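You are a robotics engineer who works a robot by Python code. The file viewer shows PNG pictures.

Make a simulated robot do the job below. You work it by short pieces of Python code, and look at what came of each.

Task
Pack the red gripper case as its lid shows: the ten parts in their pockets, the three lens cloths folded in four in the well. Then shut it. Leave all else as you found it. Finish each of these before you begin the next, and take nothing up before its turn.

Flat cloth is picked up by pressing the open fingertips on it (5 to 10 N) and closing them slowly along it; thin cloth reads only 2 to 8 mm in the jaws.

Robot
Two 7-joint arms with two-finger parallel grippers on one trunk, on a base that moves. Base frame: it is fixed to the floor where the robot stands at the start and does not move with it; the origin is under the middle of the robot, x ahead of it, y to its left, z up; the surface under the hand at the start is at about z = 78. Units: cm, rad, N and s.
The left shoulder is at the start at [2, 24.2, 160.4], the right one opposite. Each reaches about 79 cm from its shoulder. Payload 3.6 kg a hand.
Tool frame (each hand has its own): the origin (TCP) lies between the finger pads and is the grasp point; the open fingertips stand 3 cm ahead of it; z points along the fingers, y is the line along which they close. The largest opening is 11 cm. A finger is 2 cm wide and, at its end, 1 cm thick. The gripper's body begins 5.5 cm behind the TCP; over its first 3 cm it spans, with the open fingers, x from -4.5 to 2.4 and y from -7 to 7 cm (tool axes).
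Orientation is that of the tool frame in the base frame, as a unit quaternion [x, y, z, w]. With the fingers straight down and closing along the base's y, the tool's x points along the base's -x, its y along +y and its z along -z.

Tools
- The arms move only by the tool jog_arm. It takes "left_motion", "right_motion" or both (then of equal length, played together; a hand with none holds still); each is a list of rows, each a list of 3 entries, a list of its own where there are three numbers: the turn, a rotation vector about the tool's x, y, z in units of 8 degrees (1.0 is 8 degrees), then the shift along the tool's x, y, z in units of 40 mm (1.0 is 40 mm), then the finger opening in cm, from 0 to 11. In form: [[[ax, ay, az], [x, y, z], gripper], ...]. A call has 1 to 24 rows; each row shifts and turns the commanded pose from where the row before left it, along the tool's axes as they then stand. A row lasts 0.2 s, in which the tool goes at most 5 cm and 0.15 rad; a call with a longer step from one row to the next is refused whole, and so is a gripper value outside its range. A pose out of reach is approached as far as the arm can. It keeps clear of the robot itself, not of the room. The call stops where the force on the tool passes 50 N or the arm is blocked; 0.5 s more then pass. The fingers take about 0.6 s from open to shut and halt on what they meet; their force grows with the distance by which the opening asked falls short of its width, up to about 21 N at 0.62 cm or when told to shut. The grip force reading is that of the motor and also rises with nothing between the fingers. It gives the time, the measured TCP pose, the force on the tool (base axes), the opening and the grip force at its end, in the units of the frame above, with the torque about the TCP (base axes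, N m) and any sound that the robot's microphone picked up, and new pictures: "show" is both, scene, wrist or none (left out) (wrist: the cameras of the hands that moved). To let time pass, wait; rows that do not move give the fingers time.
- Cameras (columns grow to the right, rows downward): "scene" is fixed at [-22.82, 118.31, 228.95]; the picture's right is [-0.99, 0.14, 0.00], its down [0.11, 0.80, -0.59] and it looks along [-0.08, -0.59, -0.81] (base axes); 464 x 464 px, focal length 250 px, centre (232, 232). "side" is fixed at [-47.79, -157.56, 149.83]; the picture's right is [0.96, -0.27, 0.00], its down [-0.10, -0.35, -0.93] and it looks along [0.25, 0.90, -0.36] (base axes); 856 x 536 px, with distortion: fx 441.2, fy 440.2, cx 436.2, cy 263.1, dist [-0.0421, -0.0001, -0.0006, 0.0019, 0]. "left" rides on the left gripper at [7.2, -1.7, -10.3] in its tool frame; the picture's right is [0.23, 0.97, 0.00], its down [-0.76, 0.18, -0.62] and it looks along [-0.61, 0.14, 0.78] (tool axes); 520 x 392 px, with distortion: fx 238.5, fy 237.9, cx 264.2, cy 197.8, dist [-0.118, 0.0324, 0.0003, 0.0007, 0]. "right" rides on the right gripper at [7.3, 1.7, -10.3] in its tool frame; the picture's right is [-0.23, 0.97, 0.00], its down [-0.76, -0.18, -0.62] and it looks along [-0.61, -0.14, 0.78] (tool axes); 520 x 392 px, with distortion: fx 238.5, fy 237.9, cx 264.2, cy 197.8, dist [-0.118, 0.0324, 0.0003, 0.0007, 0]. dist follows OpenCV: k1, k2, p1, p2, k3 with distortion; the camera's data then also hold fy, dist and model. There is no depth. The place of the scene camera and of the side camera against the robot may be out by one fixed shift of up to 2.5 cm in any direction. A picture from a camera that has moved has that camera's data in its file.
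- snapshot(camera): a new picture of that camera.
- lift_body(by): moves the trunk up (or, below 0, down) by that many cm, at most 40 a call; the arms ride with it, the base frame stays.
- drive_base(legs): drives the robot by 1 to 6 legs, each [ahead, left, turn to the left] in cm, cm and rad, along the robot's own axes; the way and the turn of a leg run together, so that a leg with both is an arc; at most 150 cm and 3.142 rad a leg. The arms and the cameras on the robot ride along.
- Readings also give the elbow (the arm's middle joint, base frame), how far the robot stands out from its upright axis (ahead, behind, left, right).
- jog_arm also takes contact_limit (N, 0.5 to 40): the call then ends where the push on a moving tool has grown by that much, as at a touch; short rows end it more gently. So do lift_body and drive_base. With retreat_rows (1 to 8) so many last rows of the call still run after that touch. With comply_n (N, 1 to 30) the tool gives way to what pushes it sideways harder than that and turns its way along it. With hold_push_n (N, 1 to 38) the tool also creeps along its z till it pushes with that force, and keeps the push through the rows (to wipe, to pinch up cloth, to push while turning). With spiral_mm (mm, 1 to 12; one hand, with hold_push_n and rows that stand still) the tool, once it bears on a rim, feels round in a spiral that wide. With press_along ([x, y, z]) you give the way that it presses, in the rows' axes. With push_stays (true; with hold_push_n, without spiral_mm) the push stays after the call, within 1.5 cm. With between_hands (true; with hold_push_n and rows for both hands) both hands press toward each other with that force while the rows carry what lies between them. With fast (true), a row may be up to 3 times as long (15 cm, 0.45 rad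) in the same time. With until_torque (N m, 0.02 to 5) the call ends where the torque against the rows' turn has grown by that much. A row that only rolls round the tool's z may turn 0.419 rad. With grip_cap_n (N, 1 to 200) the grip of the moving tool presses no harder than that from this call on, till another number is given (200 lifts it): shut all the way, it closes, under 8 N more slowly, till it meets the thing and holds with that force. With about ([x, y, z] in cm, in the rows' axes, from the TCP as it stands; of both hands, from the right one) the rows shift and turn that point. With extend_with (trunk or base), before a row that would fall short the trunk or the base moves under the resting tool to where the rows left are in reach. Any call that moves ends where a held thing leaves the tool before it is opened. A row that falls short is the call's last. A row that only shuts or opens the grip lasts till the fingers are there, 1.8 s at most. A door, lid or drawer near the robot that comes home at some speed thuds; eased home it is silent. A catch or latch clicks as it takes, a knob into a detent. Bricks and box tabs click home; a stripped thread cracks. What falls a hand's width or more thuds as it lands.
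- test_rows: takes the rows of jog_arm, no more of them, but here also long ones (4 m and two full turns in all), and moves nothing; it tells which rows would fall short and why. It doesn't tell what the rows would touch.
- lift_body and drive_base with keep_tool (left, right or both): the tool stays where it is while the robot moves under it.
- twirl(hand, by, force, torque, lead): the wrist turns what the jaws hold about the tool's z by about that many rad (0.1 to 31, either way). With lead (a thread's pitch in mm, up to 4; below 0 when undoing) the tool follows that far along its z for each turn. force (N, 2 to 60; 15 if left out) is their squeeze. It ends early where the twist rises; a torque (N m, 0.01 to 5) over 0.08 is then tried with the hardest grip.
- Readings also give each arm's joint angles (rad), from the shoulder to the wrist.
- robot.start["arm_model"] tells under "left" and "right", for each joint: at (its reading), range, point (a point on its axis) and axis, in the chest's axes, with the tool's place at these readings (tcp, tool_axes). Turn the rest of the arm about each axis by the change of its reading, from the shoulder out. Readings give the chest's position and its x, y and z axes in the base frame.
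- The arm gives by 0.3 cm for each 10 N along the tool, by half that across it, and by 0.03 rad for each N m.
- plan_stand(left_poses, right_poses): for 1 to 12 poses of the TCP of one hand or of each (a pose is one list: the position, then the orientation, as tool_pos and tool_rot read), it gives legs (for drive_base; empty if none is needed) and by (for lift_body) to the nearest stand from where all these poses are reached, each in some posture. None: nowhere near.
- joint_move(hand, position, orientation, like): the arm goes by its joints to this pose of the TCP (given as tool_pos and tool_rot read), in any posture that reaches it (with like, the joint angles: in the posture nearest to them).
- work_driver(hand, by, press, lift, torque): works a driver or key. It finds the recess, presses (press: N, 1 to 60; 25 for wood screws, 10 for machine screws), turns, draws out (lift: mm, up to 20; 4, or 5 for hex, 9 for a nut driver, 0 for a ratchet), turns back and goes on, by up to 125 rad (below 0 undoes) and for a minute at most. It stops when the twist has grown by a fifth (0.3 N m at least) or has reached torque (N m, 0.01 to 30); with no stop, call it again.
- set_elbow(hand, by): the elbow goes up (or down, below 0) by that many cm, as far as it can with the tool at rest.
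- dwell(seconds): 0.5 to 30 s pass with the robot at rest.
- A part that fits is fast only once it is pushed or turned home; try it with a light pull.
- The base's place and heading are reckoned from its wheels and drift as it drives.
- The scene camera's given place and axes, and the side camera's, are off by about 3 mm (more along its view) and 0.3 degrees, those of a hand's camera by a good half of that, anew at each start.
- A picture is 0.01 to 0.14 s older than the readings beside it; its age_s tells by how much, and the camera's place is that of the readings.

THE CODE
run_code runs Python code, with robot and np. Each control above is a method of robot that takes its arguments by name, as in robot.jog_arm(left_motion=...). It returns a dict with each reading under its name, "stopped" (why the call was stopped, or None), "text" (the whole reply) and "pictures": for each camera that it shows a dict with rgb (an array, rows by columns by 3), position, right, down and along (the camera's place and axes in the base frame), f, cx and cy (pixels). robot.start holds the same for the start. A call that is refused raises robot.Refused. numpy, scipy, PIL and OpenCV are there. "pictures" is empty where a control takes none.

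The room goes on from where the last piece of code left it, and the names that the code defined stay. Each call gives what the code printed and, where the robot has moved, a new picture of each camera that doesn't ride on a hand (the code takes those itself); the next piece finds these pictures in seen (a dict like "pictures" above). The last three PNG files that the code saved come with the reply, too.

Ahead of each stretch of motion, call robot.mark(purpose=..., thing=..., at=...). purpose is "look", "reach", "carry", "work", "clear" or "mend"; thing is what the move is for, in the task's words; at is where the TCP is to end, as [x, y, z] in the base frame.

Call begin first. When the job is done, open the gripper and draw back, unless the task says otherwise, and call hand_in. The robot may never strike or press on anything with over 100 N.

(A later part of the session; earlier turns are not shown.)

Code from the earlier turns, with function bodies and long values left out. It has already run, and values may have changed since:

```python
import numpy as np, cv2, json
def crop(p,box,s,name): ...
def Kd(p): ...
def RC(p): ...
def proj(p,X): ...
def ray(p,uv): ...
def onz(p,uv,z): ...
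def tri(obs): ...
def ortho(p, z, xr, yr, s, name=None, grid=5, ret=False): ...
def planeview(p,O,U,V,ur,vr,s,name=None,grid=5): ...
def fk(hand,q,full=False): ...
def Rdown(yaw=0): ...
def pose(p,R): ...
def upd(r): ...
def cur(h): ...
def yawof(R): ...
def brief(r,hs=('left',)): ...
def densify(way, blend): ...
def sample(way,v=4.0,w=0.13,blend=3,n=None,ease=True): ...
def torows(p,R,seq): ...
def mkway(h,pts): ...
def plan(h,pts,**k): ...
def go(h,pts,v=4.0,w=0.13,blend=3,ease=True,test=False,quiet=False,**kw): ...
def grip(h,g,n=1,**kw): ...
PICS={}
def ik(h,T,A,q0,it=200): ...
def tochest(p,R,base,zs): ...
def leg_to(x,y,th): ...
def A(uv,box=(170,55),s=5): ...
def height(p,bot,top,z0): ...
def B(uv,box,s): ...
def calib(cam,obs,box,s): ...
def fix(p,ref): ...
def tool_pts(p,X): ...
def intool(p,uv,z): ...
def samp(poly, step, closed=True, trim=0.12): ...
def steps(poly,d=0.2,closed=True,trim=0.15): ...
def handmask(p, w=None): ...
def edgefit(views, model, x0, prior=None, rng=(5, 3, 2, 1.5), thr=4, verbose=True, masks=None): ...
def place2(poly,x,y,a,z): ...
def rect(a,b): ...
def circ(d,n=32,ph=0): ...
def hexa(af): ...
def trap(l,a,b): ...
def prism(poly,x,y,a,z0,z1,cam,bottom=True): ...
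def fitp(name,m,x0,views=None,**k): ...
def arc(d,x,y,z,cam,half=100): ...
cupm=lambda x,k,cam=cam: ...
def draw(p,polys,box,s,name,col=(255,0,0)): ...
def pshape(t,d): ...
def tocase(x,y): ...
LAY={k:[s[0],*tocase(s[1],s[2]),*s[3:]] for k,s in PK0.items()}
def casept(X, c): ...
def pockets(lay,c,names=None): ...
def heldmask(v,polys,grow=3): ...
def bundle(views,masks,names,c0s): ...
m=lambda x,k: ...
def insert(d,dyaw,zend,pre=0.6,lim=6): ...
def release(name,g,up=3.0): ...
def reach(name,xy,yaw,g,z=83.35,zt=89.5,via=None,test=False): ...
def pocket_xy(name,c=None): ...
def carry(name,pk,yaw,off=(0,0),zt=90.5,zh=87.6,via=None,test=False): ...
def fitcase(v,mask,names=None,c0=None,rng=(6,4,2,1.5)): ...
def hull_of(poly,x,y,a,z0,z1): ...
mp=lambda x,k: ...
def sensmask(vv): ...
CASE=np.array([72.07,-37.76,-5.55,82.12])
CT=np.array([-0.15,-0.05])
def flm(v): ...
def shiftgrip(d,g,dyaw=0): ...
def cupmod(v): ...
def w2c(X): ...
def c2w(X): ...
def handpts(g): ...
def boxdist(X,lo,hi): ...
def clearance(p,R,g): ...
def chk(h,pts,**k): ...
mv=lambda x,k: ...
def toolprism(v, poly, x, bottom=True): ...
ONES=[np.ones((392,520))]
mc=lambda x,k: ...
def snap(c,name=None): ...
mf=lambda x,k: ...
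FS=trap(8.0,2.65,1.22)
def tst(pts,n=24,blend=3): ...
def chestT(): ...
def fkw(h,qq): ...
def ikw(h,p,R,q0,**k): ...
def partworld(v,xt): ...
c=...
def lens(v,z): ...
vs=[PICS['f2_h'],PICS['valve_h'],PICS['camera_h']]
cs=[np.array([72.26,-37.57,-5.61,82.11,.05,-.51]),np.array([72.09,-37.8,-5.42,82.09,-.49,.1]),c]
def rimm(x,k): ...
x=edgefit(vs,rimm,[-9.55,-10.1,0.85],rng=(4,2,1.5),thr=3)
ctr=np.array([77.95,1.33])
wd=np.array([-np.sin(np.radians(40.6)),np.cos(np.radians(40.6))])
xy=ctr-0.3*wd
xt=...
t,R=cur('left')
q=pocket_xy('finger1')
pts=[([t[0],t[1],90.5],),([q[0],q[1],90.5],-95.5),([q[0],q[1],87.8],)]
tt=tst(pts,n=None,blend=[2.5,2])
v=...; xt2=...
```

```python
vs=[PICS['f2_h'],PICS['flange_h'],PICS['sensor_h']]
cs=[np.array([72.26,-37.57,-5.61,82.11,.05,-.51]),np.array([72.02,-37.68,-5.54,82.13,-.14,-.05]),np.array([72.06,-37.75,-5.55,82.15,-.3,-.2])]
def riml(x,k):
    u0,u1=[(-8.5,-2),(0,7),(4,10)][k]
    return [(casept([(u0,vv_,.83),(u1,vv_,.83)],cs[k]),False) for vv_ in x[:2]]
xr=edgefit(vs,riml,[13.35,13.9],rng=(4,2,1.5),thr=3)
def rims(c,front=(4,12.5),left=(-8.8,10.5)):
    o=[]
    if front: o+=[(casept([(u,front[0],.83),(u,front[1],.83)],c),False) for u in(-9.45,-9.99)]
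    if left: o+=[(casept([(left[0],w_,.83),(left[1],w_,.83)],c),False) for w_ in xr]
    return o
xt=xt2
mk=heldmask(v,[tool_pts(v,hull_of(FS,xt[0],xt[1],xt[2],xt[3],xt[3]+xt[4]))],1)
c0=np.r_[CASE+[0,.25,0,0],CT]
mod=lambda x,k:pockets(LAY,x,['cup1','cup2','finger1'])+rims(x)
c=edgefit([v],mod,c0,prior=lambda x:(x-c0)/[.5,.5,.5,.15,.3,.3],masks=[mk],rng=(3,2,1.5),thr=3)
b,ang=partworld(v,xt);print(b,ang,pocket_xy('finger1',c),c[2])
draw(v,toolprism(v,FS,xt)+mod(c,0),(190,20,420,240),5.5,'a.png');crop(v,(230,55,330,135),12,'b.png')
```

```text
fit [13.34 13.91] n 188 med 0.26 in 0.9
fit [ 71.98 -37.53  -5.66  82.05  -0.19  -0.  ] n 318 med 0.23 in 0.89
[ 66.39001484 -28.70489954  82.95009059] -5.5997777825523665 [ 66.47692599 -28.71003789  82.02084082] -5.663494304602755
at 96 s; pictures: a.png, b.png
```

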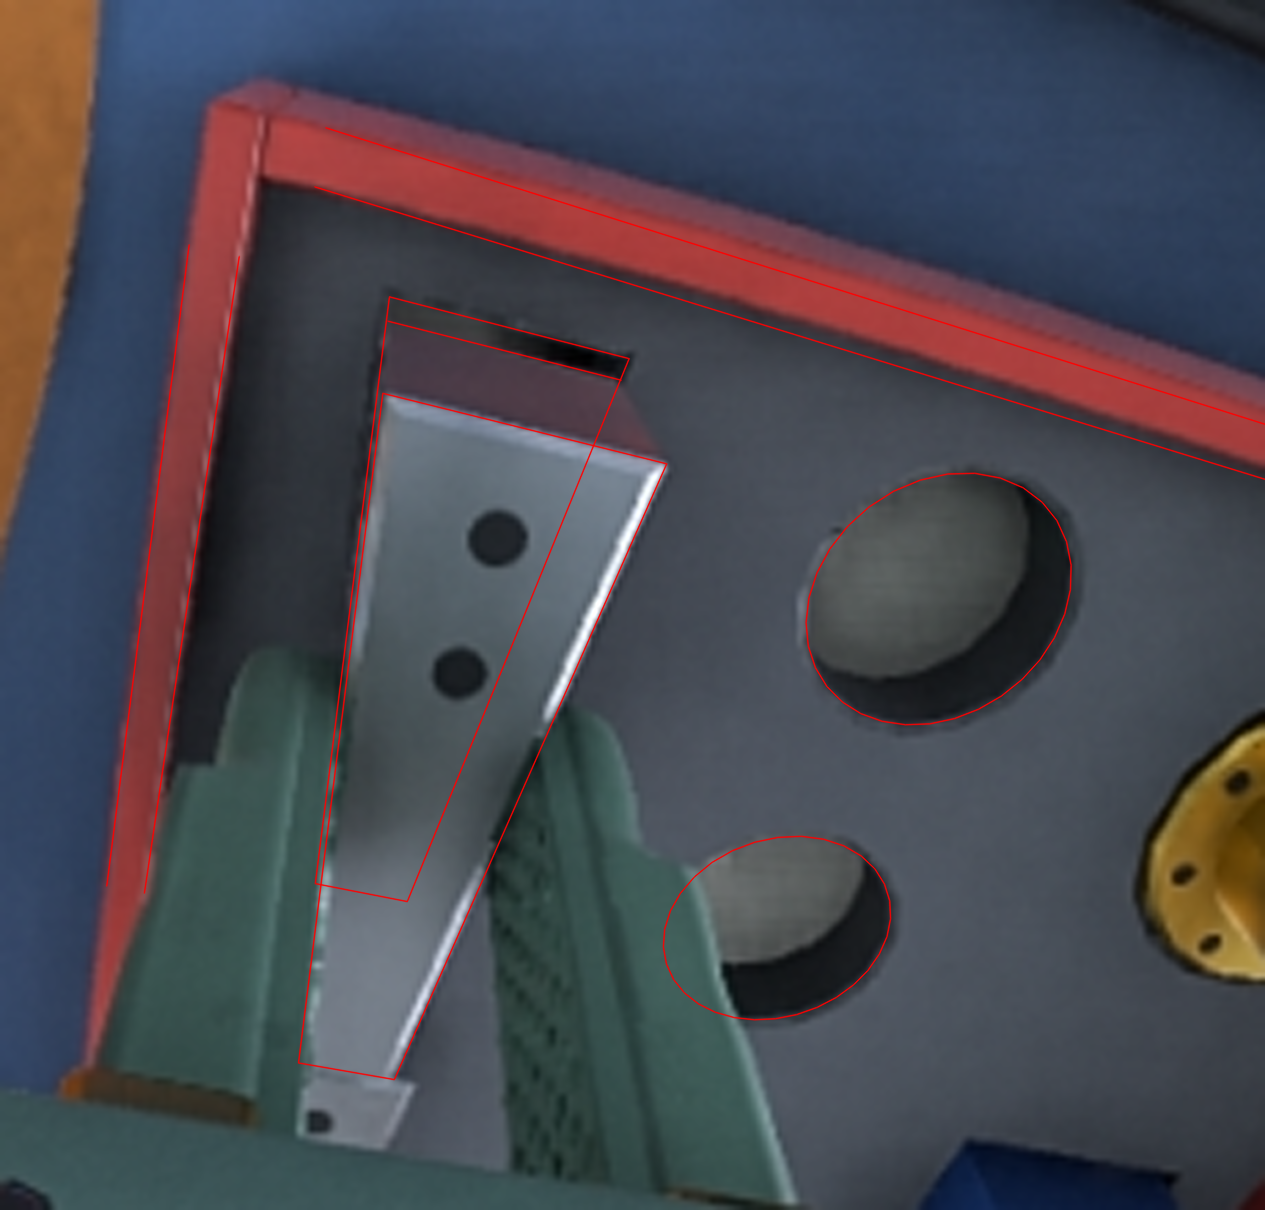

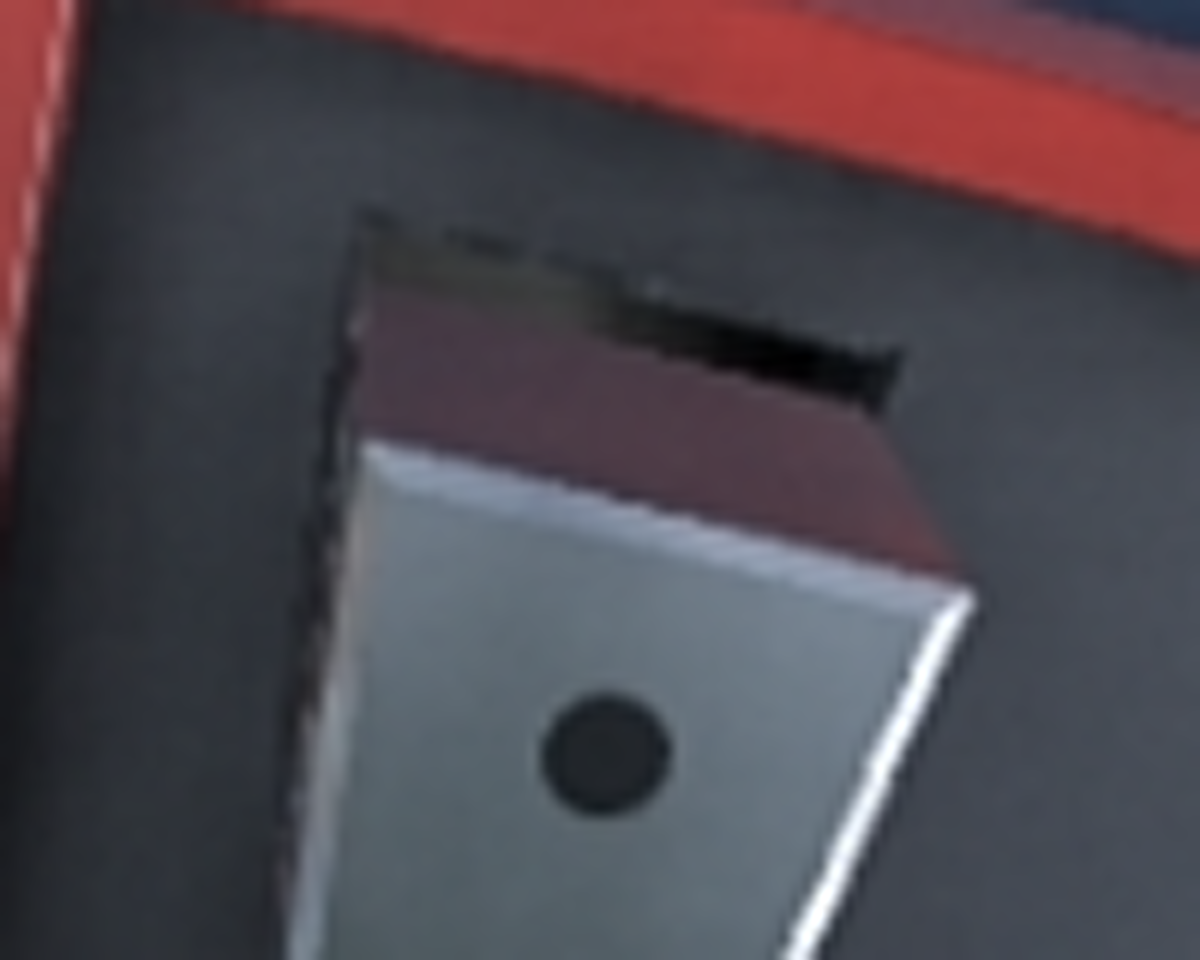

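```python
r=insert((0.05,0.05),0,85.2,pre=0.3)
v=snap('left','f1_in');crop(v,(100,20,440,250),4,'a.png')
```

```text
t=98.2 stop=None | left p=[ 66.54 -29.02  85.47] yaw=-95.4 z=[-0.001 -0.001 -1.   ] F=[-0.4, 0.2, 5.1] w=1.98 g=21.4 el=[72.4, -7.29, 122.81] q=[ 0.84  1.32 -1.6   1.96  1.3  -1.09  0.57] ["left joints allow a turn about the tool's z of: [3.491, -2.443]", 'stops so far: 1']
at 98 s; pictures: scene, side, a.png
```

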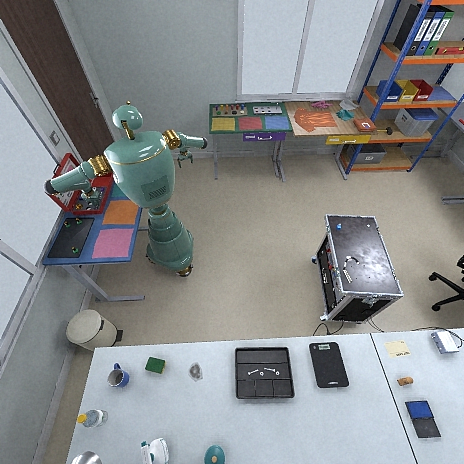

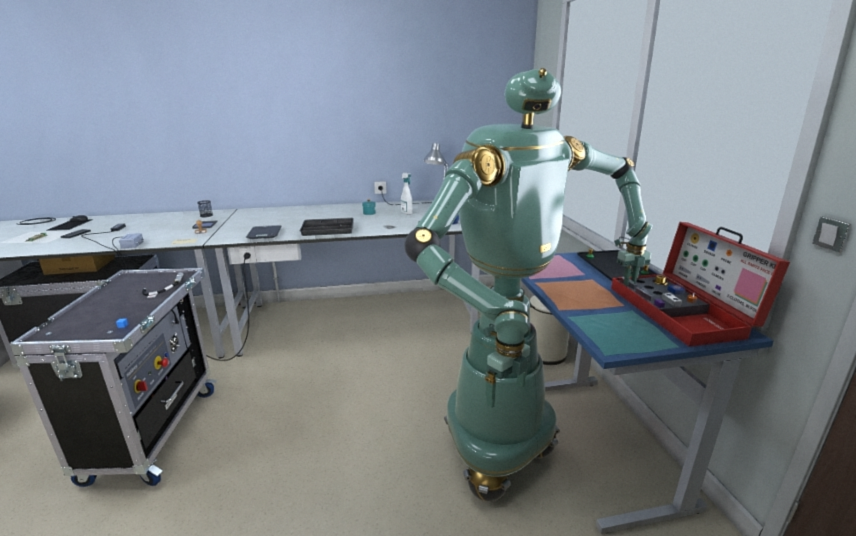

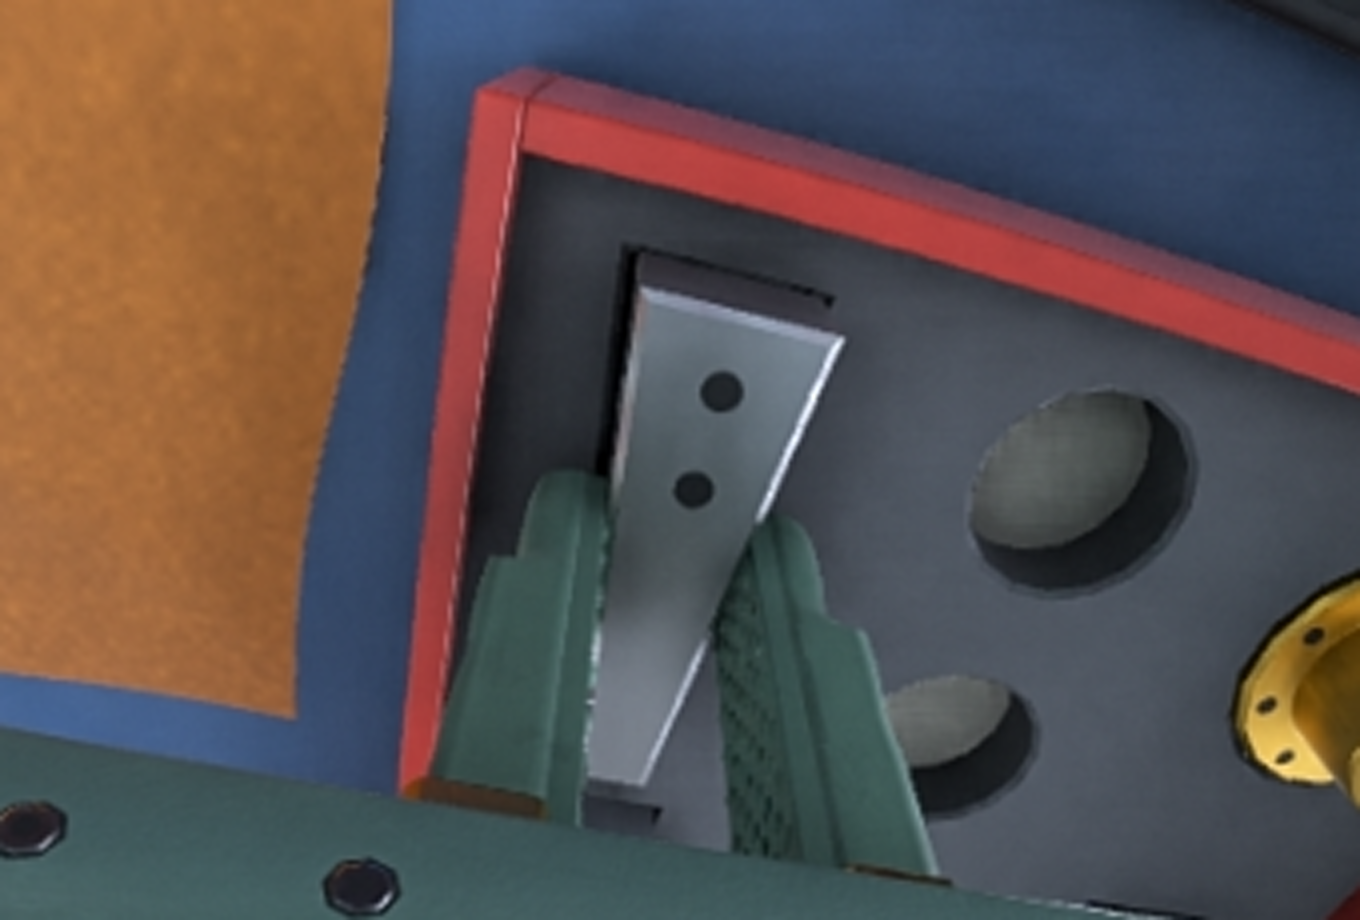

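```python
v=release('finger',2.8,up=2.8);crop(v,(100,20,440,250),3,'a.png')
reach('cup',(78.85,-16.65),-95.5,3.4,z=83.6,zt=88.8,test=True)
v=reach('cup',(78.85,-16.65),-95.5,3.4,z=83.6,zt=88.8)
def toolarc(v,d,x,y,z,half):
    t,R=v['tool'];cam=R.T@(v['position']-t);a=arc(d,x,y,z,cam,half);return (tool_pts(v,a[0]),False)
def cupT(v,x,dims=None,half=120):
    ds,db,h1,h2=dims if dims is not None else x[3:7]
    return [(tool_pts(v,place2(circ(ds,16),x[0],x[1],0,x[2])),True),toolarc(v,db,x[0],x[1],x[2]+h1,half),toolarc(v,db,x[0],x[1],x[2]+h2,55)]
xc=edgefit([v],lambda x,k:cupT(v,x),[0,0,0.9,1.6,3.4,3.4,4.2],rng=(6,4,2,1.5),thr=3,masks=ONES,prior=lambda x:np.array([(x[4]-3.4)/.002]))
draw(v,cupT(v,xc),(190,90,340,220),7,'b.png')
```

```text
t=100.5 stop=None | left p=[ 66.49 -28.97  88.06] yaw=-95.4 z=[-0.001 -0.001 -1.   ] F=[-0.1, -0.1, 0.0] w=2.77 g=0.0 el=[72.41, -6.31, 124.21] q=[ 0.87  1.38 -1.57  2.03  1.35 -1.15  0.58] ["left joints allow a turn about the tool's z of: [3.491, -2.443]", 'stops so far: 1']
8 rows: every row is in reach
t=102.6 stop=None | left p=[ 78.89 -16.69  83.56] yaw=-95.5 z=[-0.001 -0.001 -1.   ] F=[-0.2, 0.0, 0.0] w=3.34 g=0.0 el=[71.59, -2.4, 126.8] q=[ 0.71  1.52 -1.64  1.61  1.62 -0.68 -0.22] ["left joints allow a turn about the tool's z of: [2.793, -3.142]", 'stops so far: 1']
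fit [0.3  0.06 0.86 1.61 3.4  3.3  3.28] n 53 med 0.09 in 0.96
at 103 s; pictures: scene, side, a.png, b.png
```

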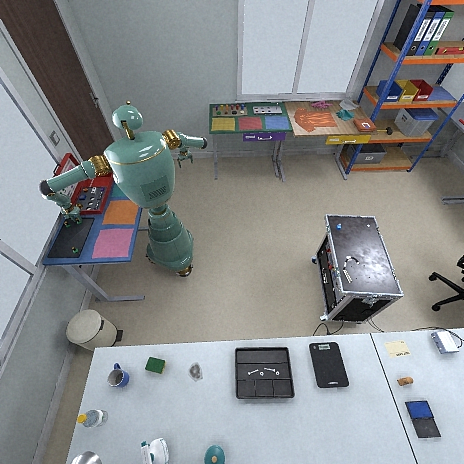

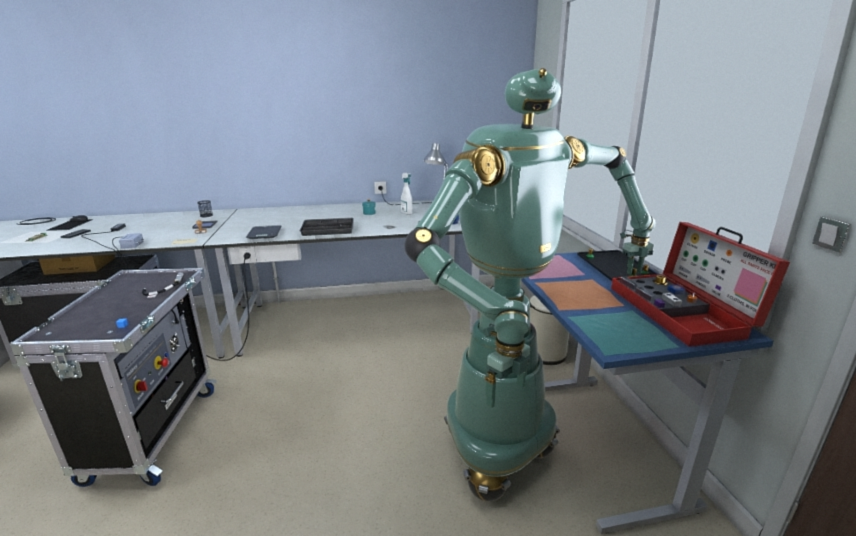

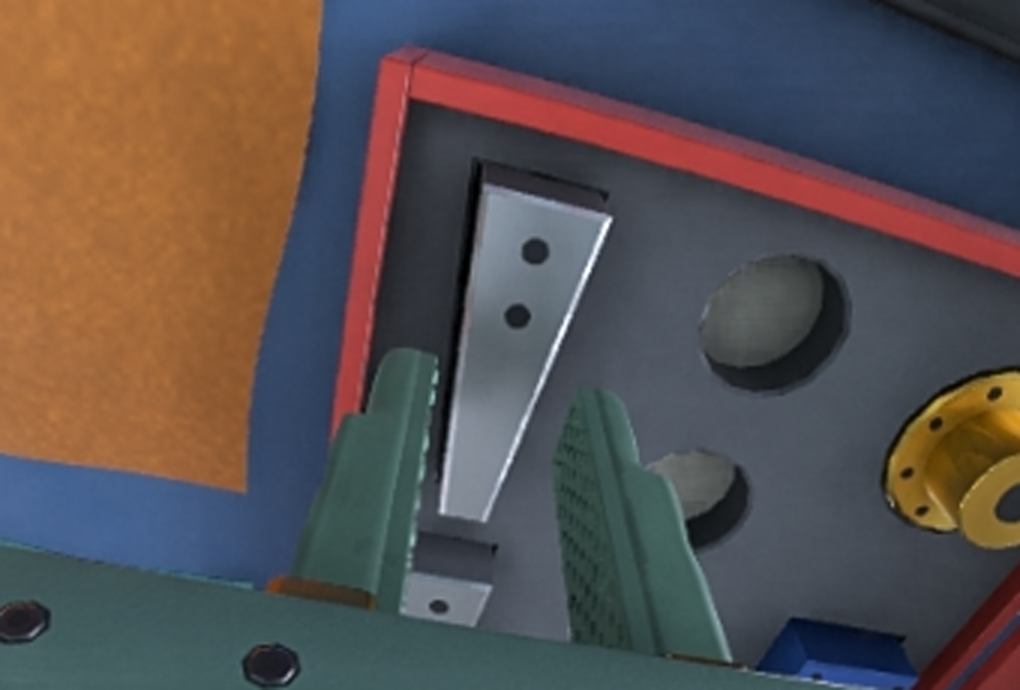

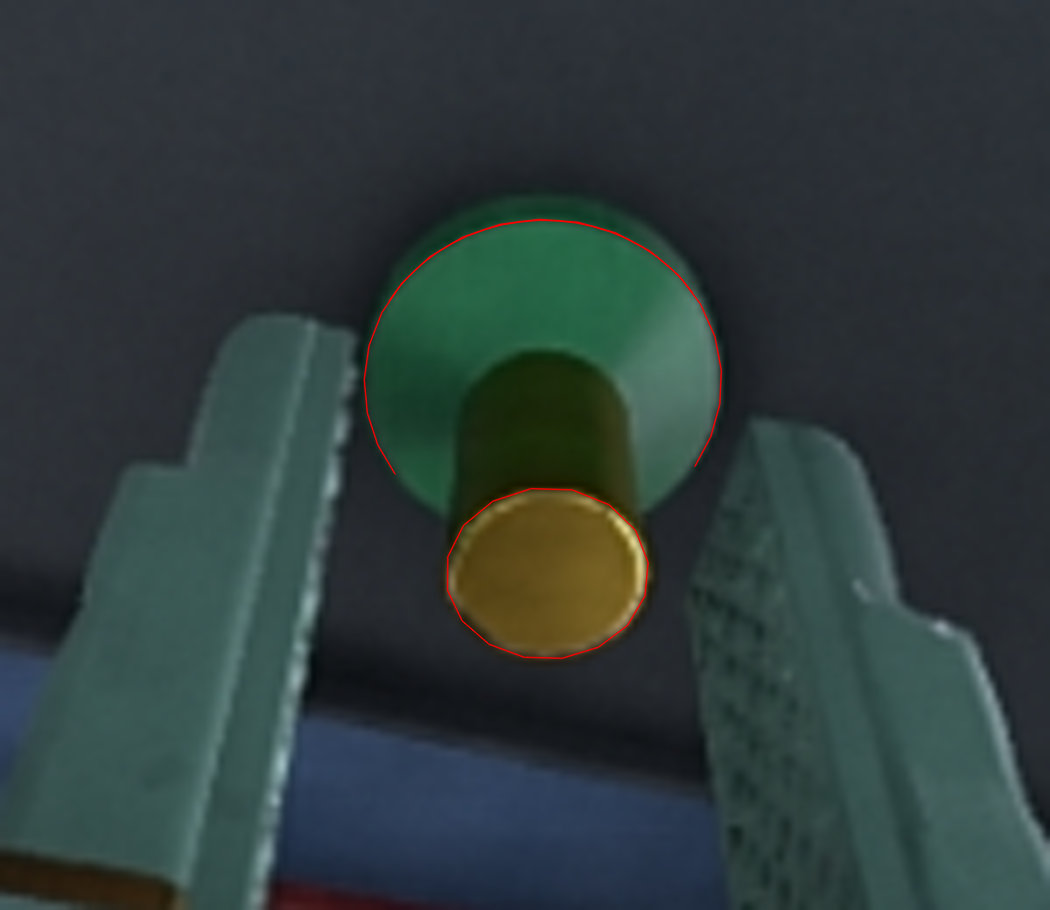

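```python
CD=(1.61,3.4,3.3,4.15)
def fitcup(v,x0,rng=(3,2,1.5),half=60):
    return edgefit([v],lambda x,k:cupT(v,x,CD,half)[:2],x0,rng=rng,thr=3,masks=ONES)
def cupjob(name,pk,x0,names,via=None,rimargs=None,dc=(-.05,.2)):
    r=grip('left',0.8)
    v=snap('left',name+'_g1');x=fitcup(v,x0)
    t,R=cur('left');q=pocket_xy(pk)
    pts=[([t[0],t[1],90.8],)]+(via or [])+[([q[0],q[1],90.8],-95.5),([q[0],q[1],87.9],)]
    bl=[2.5]+[4]*len(via or [])+[2]
    chk('left',pts,blend=bl);tt=tst(pts,n=None,blend=bl);print(tt)
    if not tt.startswith('every'): return
    v=carry('cup',pk,-95.5,x[:2]+np.array([-dc[1],-dc[0]]),zt=90.8,zh=87.9,via=via);PICS[name+'_h']=v
    x=fitcup(v,x)
    mk=heldmask(v,[tool_pts(v,hull_of(circ(3.4),x[0],x[1],0,x[2]+3.3,x[2]+4.15)),tool_pts(v,hull_of(circ(1.6),x[0],x[1],0,x[2],x[2]+3))],1)
    c0=np.r_[CASE+[*dc,0,0],CT]
    mod=lambda c,k:pockets(LAY,c,names)+(rims(c,**rimargs) if rimargs else [])
    c=edgefit([v],mod,c0,prior=lambda x:(x-c0)/[.5,.5,.3,.1,.3,.3],masks=[mk],rng=(4,2,1.5),thr=3)
    b=tool_pts(v,[(x[0],x[1],x[2]+4.15)])[0];d=pocket_xy(pk,c)-b;print('cup',b,'pocket',pocket_xy(pk,c),'d',d)
    draw(v,cupT(v,x,CD,60)+pockets(LAY,c)+rims(c),(100,0,460,240),3.6,'a.png');draw(v,cupT(v,x,CD,60)+pockets(LAY,c,[pk]),(220,100,320,200),9,'b.png')
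    return d
d=cupjob('cupM','cup3',xc[:3],['cup1','cup2','cup3'])
```

```text
t=103.1 stop=None | left p=[ 78.89 -16.7   83.55] yaw=-95.5 z=[-0.001 -0.001 -1.   ] F=[-0.1, 0.3, 0.3] w=1.48 g=16.3 el=[71.59, -2.41, 126.69] q=[ 0.71  1.52 -1.64  1.61  1.62 -0.68 -0.22] ["left joints allow a turn about the tool's z of: [2.793, -3.142]", 'stops so far: 1']
fit [ 0.26 -0.03  0.87] n 32 med 0.13 in 0.91
lid 2.5 at [ 78.  -19.4  90.8] wall 11.0
every row is in reach
t=106.0 stop=None | left p=[ 71.99 -37.98  87.89] yaw=-95.5 z=[ 0.007  0.001 -1.   ] F=[0.2, 0.0, -0.4] w=1.48 g=16.0 el=[72.49, -12.72, 121.02] q=[ 0.96  1.15 -1.46  1.67  1.57 -1.29  0.4 ] ["left joints allow a turn about the tool's z of: [3.316, -2.618]", 'stops so far: 1']
fit [ 0.21 -0.    1.  ] n 33 med 0.15 in 0.91
fit [ 7.200e+01 -3.746e+01 -5.880e+00  8.209e+01 -1.200e-01 -6.000e-02] n 37 med 0.16 in 0.78
cup [ 72.01449939 -37.6452567   82.73595424] pocket [ 71.98188804 -37.70106007  82.09519758] d [-0.03261135 -0.05580338 -0.64075666]
at 106 s; pictures: scene, side, a.png, b.png
```

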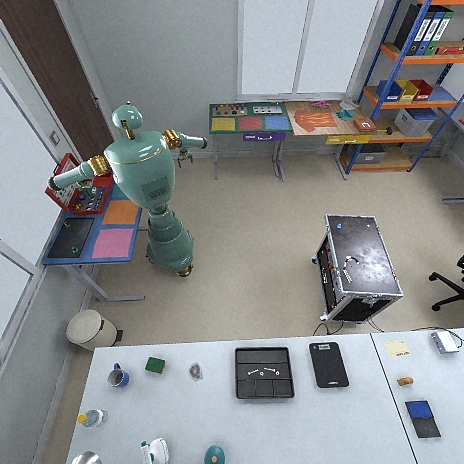

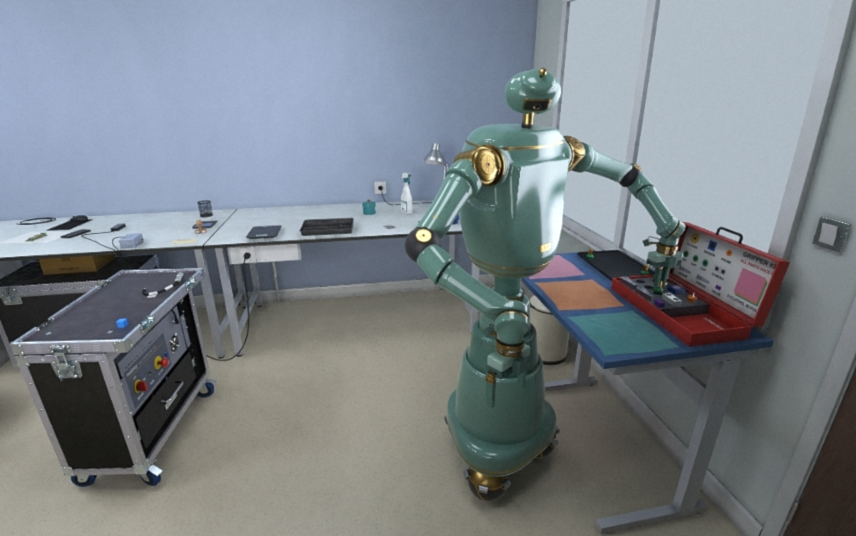

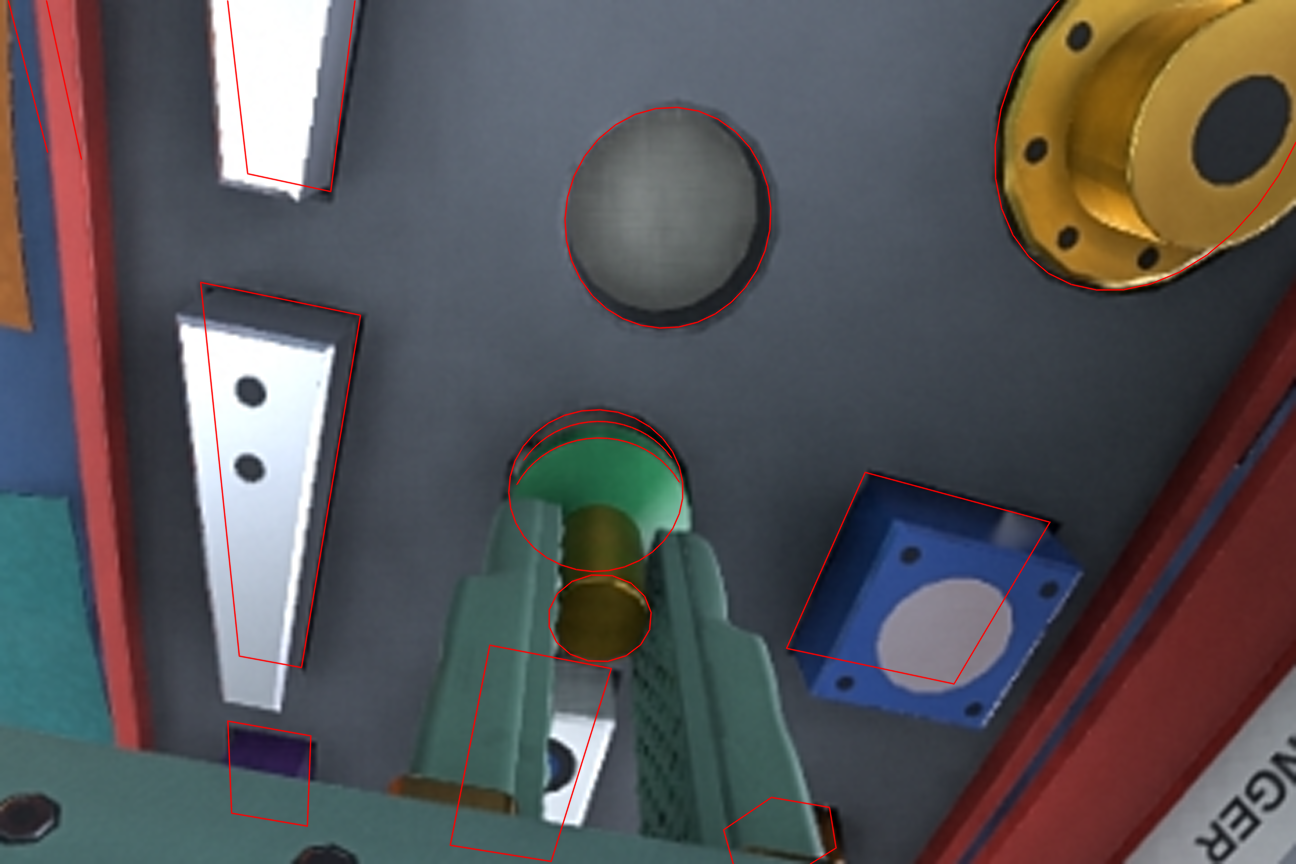

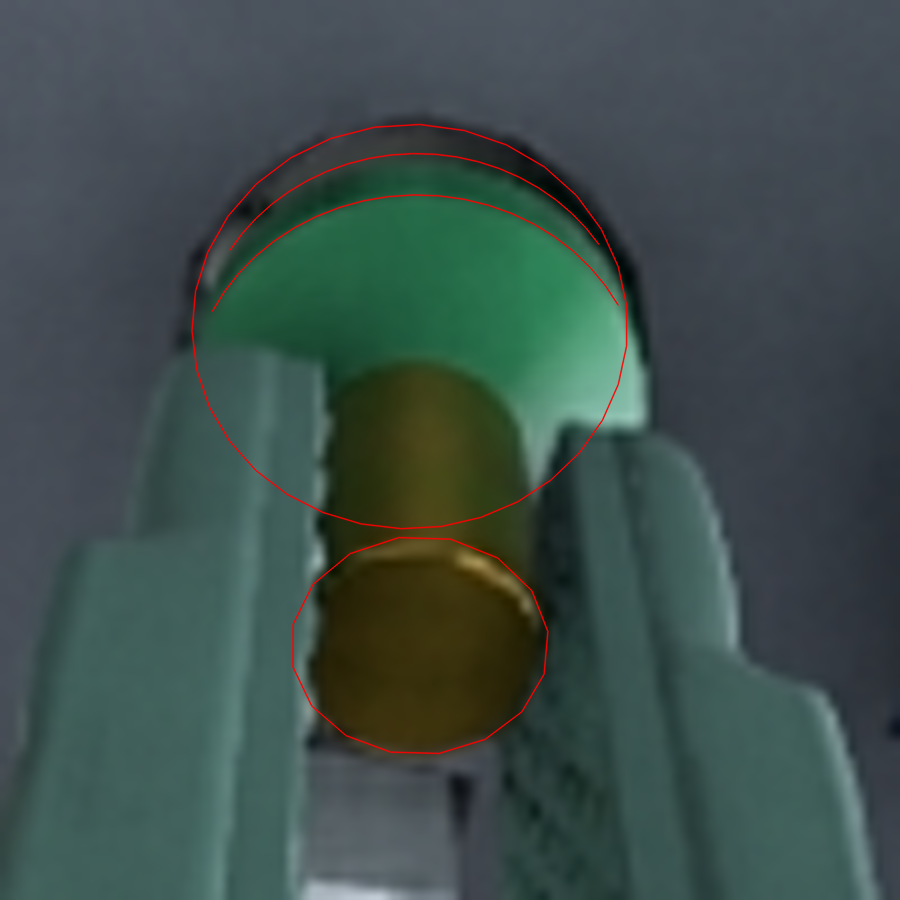

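```python
r=insert((-0.03,-0.06),0,85.45,pre=0.3)
v=snap('left','cupM_in');crop(v,(160,60,380,230),5,'a.png')
```

```text
t=107.5 stop=None | left p=[ 72.05 -38.04  85.63] yaw=-95.5 z=[ 0.006 -0.003 -1.   ] F=[-0.4, -0.7, 3.3] w=1.48 g=16.3 el=[72.11, -13.39, 119.89] q=[ 0.92  1.11 -1.47  1.61  1.54 -1.23  0.37] ["left joints allow a turn about the tool's z of: [3.316, -2.618]", 'stops so far: 1']
at 108 s; pictures: scene, side, a.png
```

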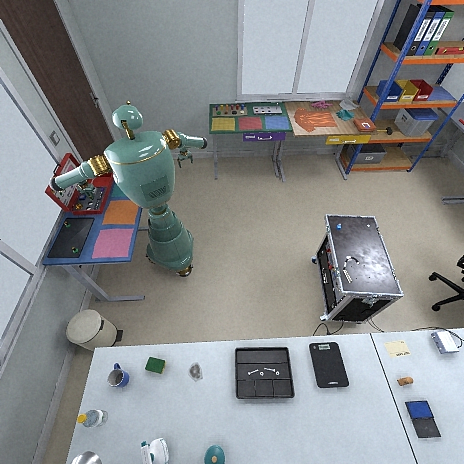

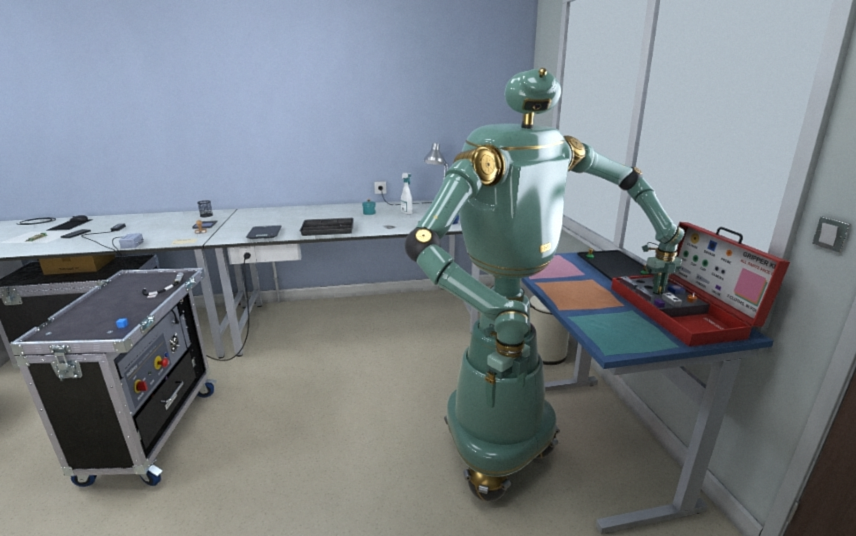

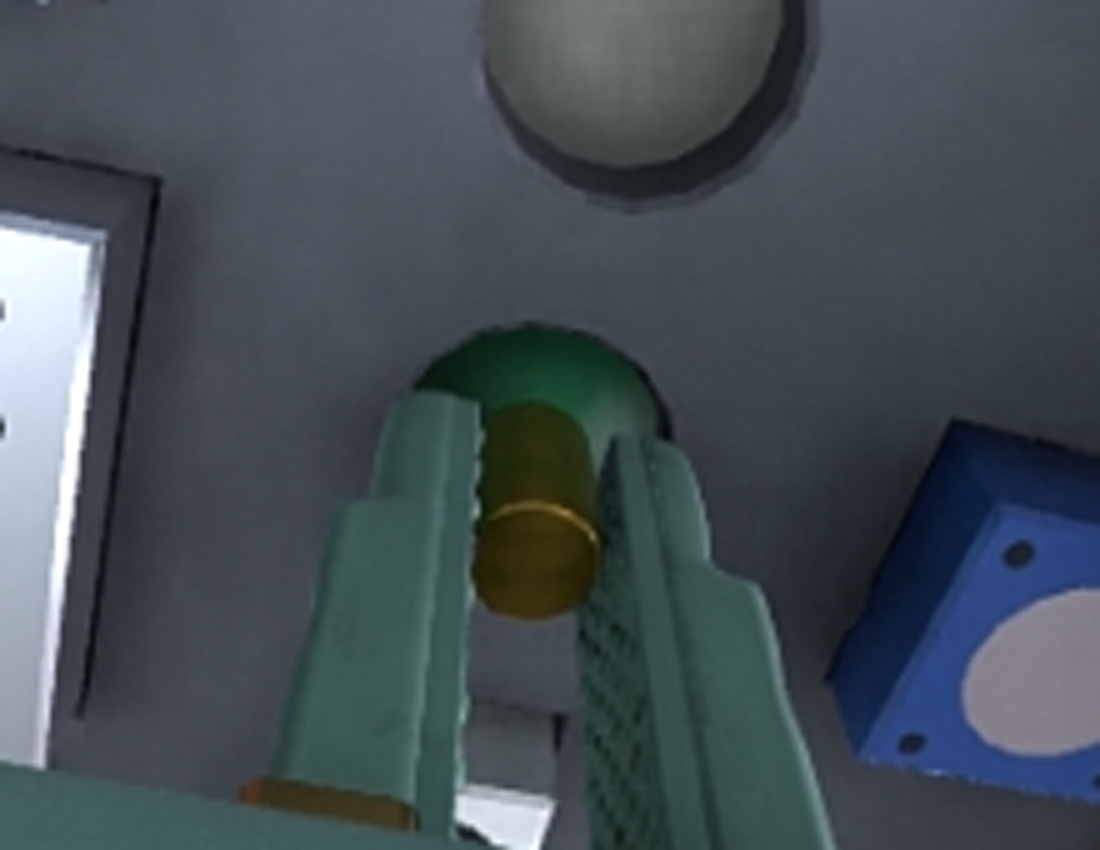

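```python
v=release('cup',2.5,up=3.2);crop(v,(160,60,380,230),4,'c.png')
via=[((77.5,-19,89.5),)]
t,R=cur('left')
chk('left',[([t[0]+.5,t[1]+1.9,89.5],)]+via+[((86.65,-14.35,89),-95.5,3.4),((86.65,-14.35,83.6),)])
reach('cup',(86.65,-14.35),-95.5,3.4,z=83.6,zt=89.2,via=via,test=True)
```

```text
t=109.0 stop=None | left p=[ 72.05 -37.99  88.66] yaw=-95.5 z=[ 0.006 -0.003 -1.   ] F=[0.1, -0.4, 0.1] w=2.51 g=0.1 el=[72.6, -12.4, 121.39] q=[ 0.96  1.17 -1.45  1.69  1.58 -1.31  0.41] ["left joints allow a turn about the tool's z of: [3.316, -2.443]", 'stops so far: 1']
lid 2.2 at [ 79.4 -18.   89.4] wall 3.5
11 rows: every row is in reach
at 109 s; pictures: scene, side, c.png
```

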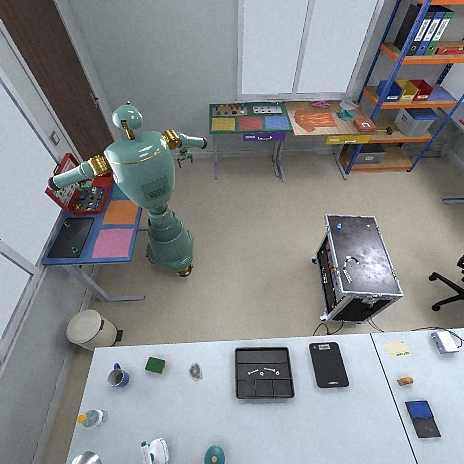

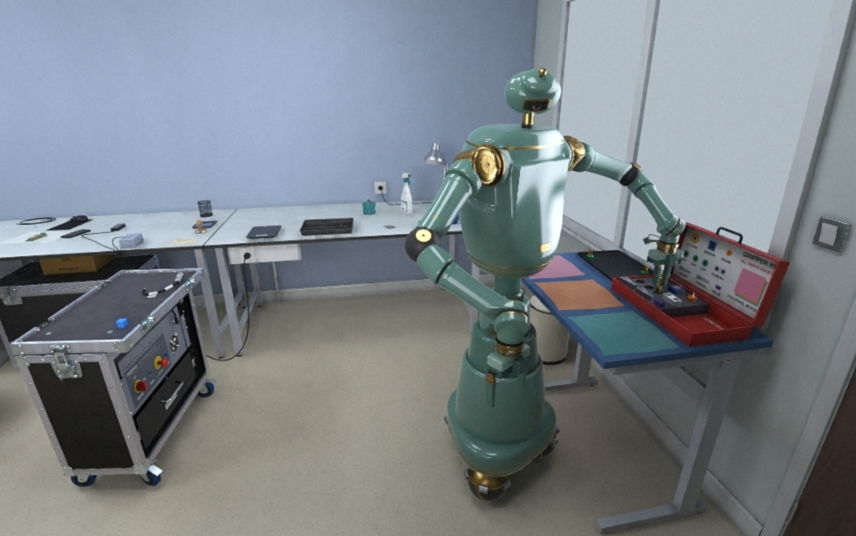

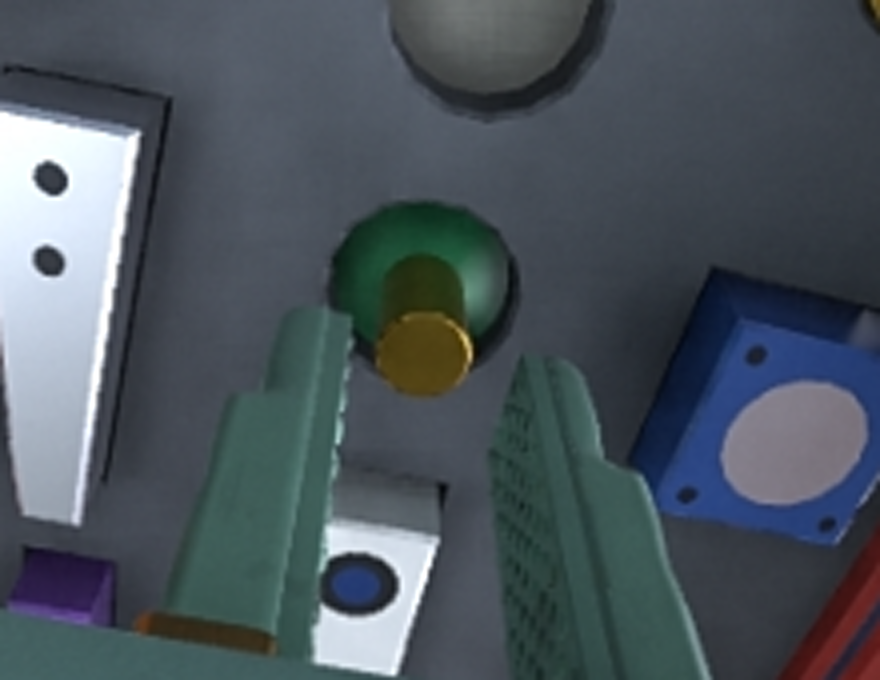

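```python
via=[((76.5,-16.5,89.5),)]
chk('left',[([t[0]+.5,t[1]+1.9,89.5],)]+via+[((86.65,-14.35,89),-95.5,3.4),((86.65,-14.35,83.6),)])
v=reach('cup',(86.65,-14.35),-95.5,3.4,z=83.6,zt=89.2,via=via)
xc=fitcup(v,[0,0,.9],rng=(7,4,2,1.5),half=120)
draw(v,cupT(v,xc,CD),(190,90,340,220),7,'b.png')
```

```text
lid 4.2 at [ 79.6 -15.8  89.3] wall 3.5
t=112.1 stop=None | left p=[ 86.63 -14.37  83.69] yaw=-95.4 z=[-0.001  0.007 -1.   ] F=[0.0, 0.0, 0.0] w=3.50 g=0.0 el=[71.81, -3.7, 125.09] q=[ 0.66  1.46 -1.55  1.26  2.03 -0.76 -0.68] ["left joints allow a turn about the tool's z of: [2.269, -3.665]", 'stops so far: 1']
fit [0.02 0.08 1.03] n 36 med 0.19 in 1.0
at 112 s; pictures: scene, side, b.png
```

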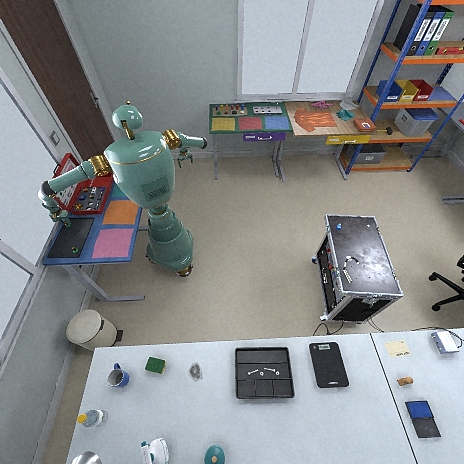

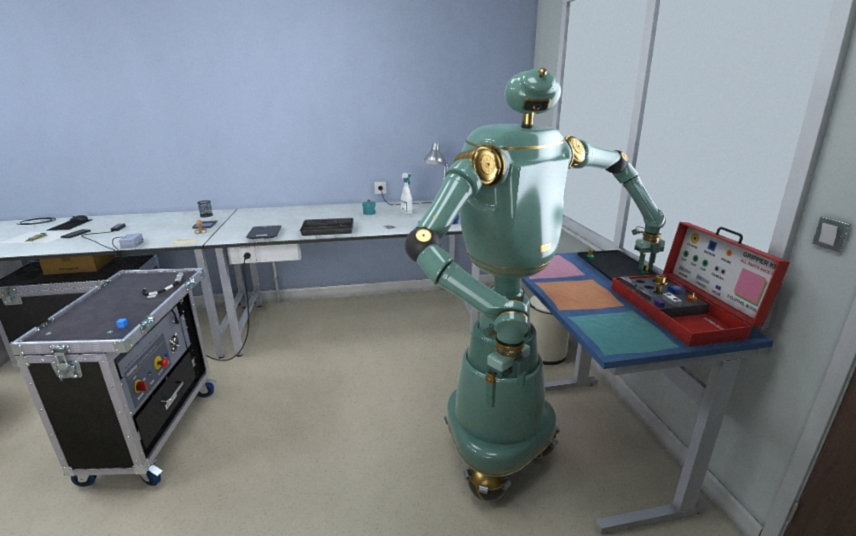

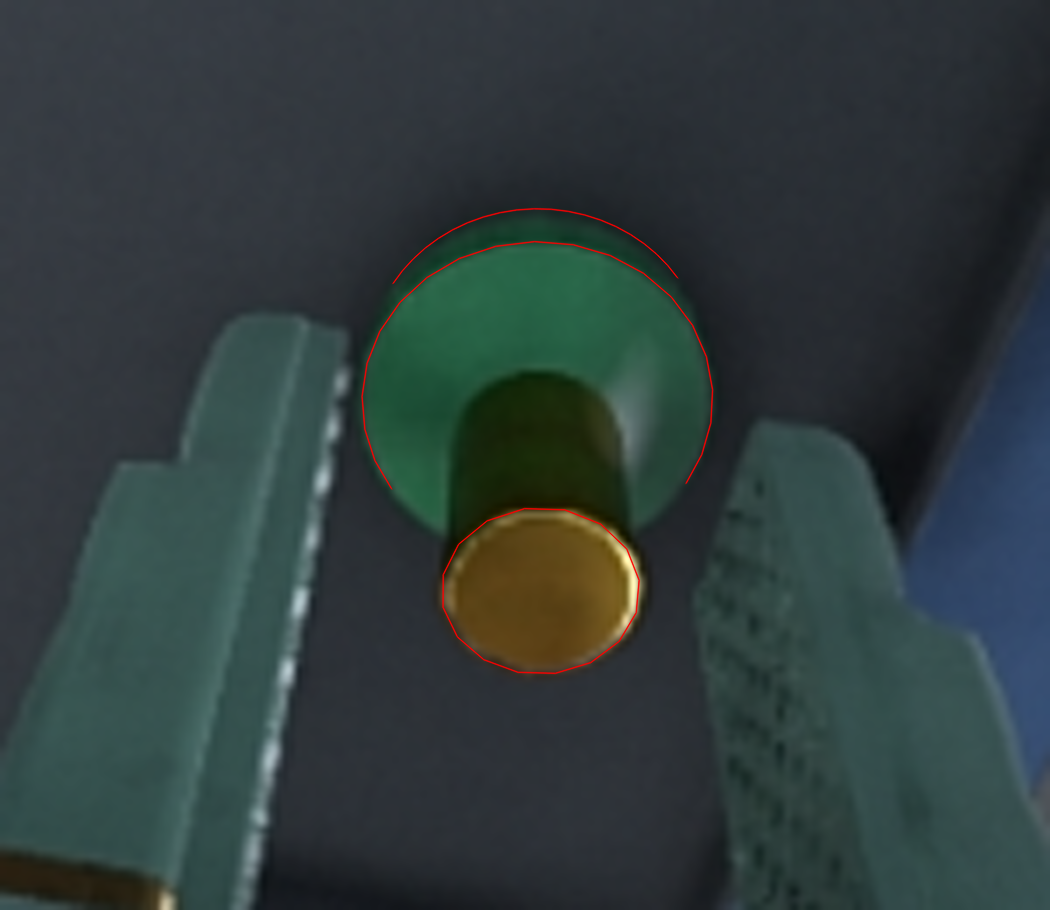

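```python
d=cupjob('cupB','cup2',xc,['cup1','cup2'],via=[((76.5,-16,90.8),)],dc=(-.05,.25))
```

```text
t=112.7 stop=None | left p=[ 86.66 -14.38  83.68] yaw=-95.4 z=[-0.001  0.007 -1.   ] F=[0.3, 0.2, 0.8] w=1.48 g=14.1 el=[71.81, -3.7, 125.09] q=[ 0.66  1.45 -1.55  1.25  2.03 -0.77 -0.68] ["left joints allow a turn about the tool's z of: [2.269, -3.665]", 'stops so far: 1']
fit [-0.01 -0.01  1.11] n 35 med 0.17 in 0.97
lid 4.4 at [ 77.9 -16.3  90.8] wall 3.5
every row is in reach
t=115.4 stop=None | left p=[ 72.51 -32.6   87.95] yaw=-95.9 z=[-0.    -0.006 -1.   ] F=[0.2, -0.2, -0.1] w=1.48 g=14.6 el=[72.6, -8.3, 122.91] q=[ 0.86  1.3  -1.44  1.78  1.53 -1.19  0.34] ["left joints allow a turn about the tool's z of: [3.316, -2.618]", 'stops so far: 1']
fit [-0.   -0.    1.11] n 31 med 0.18 in 0.9
fit [ 7.203e+01 -3.746e+01 -5.470e+00  8.213e+01 -1.200e-01 -5.000e-02] n 36 med 0.16 in 0.89
cup [ 72.4457495  -32.51323425  82.68020415] pocket [ 72.50861547 -32.5617659   82.12368581] d [ 0.06286597 -0.04853165 -0.55651834]
at 115 s; pictures: scene, side, a.png, b.png
```

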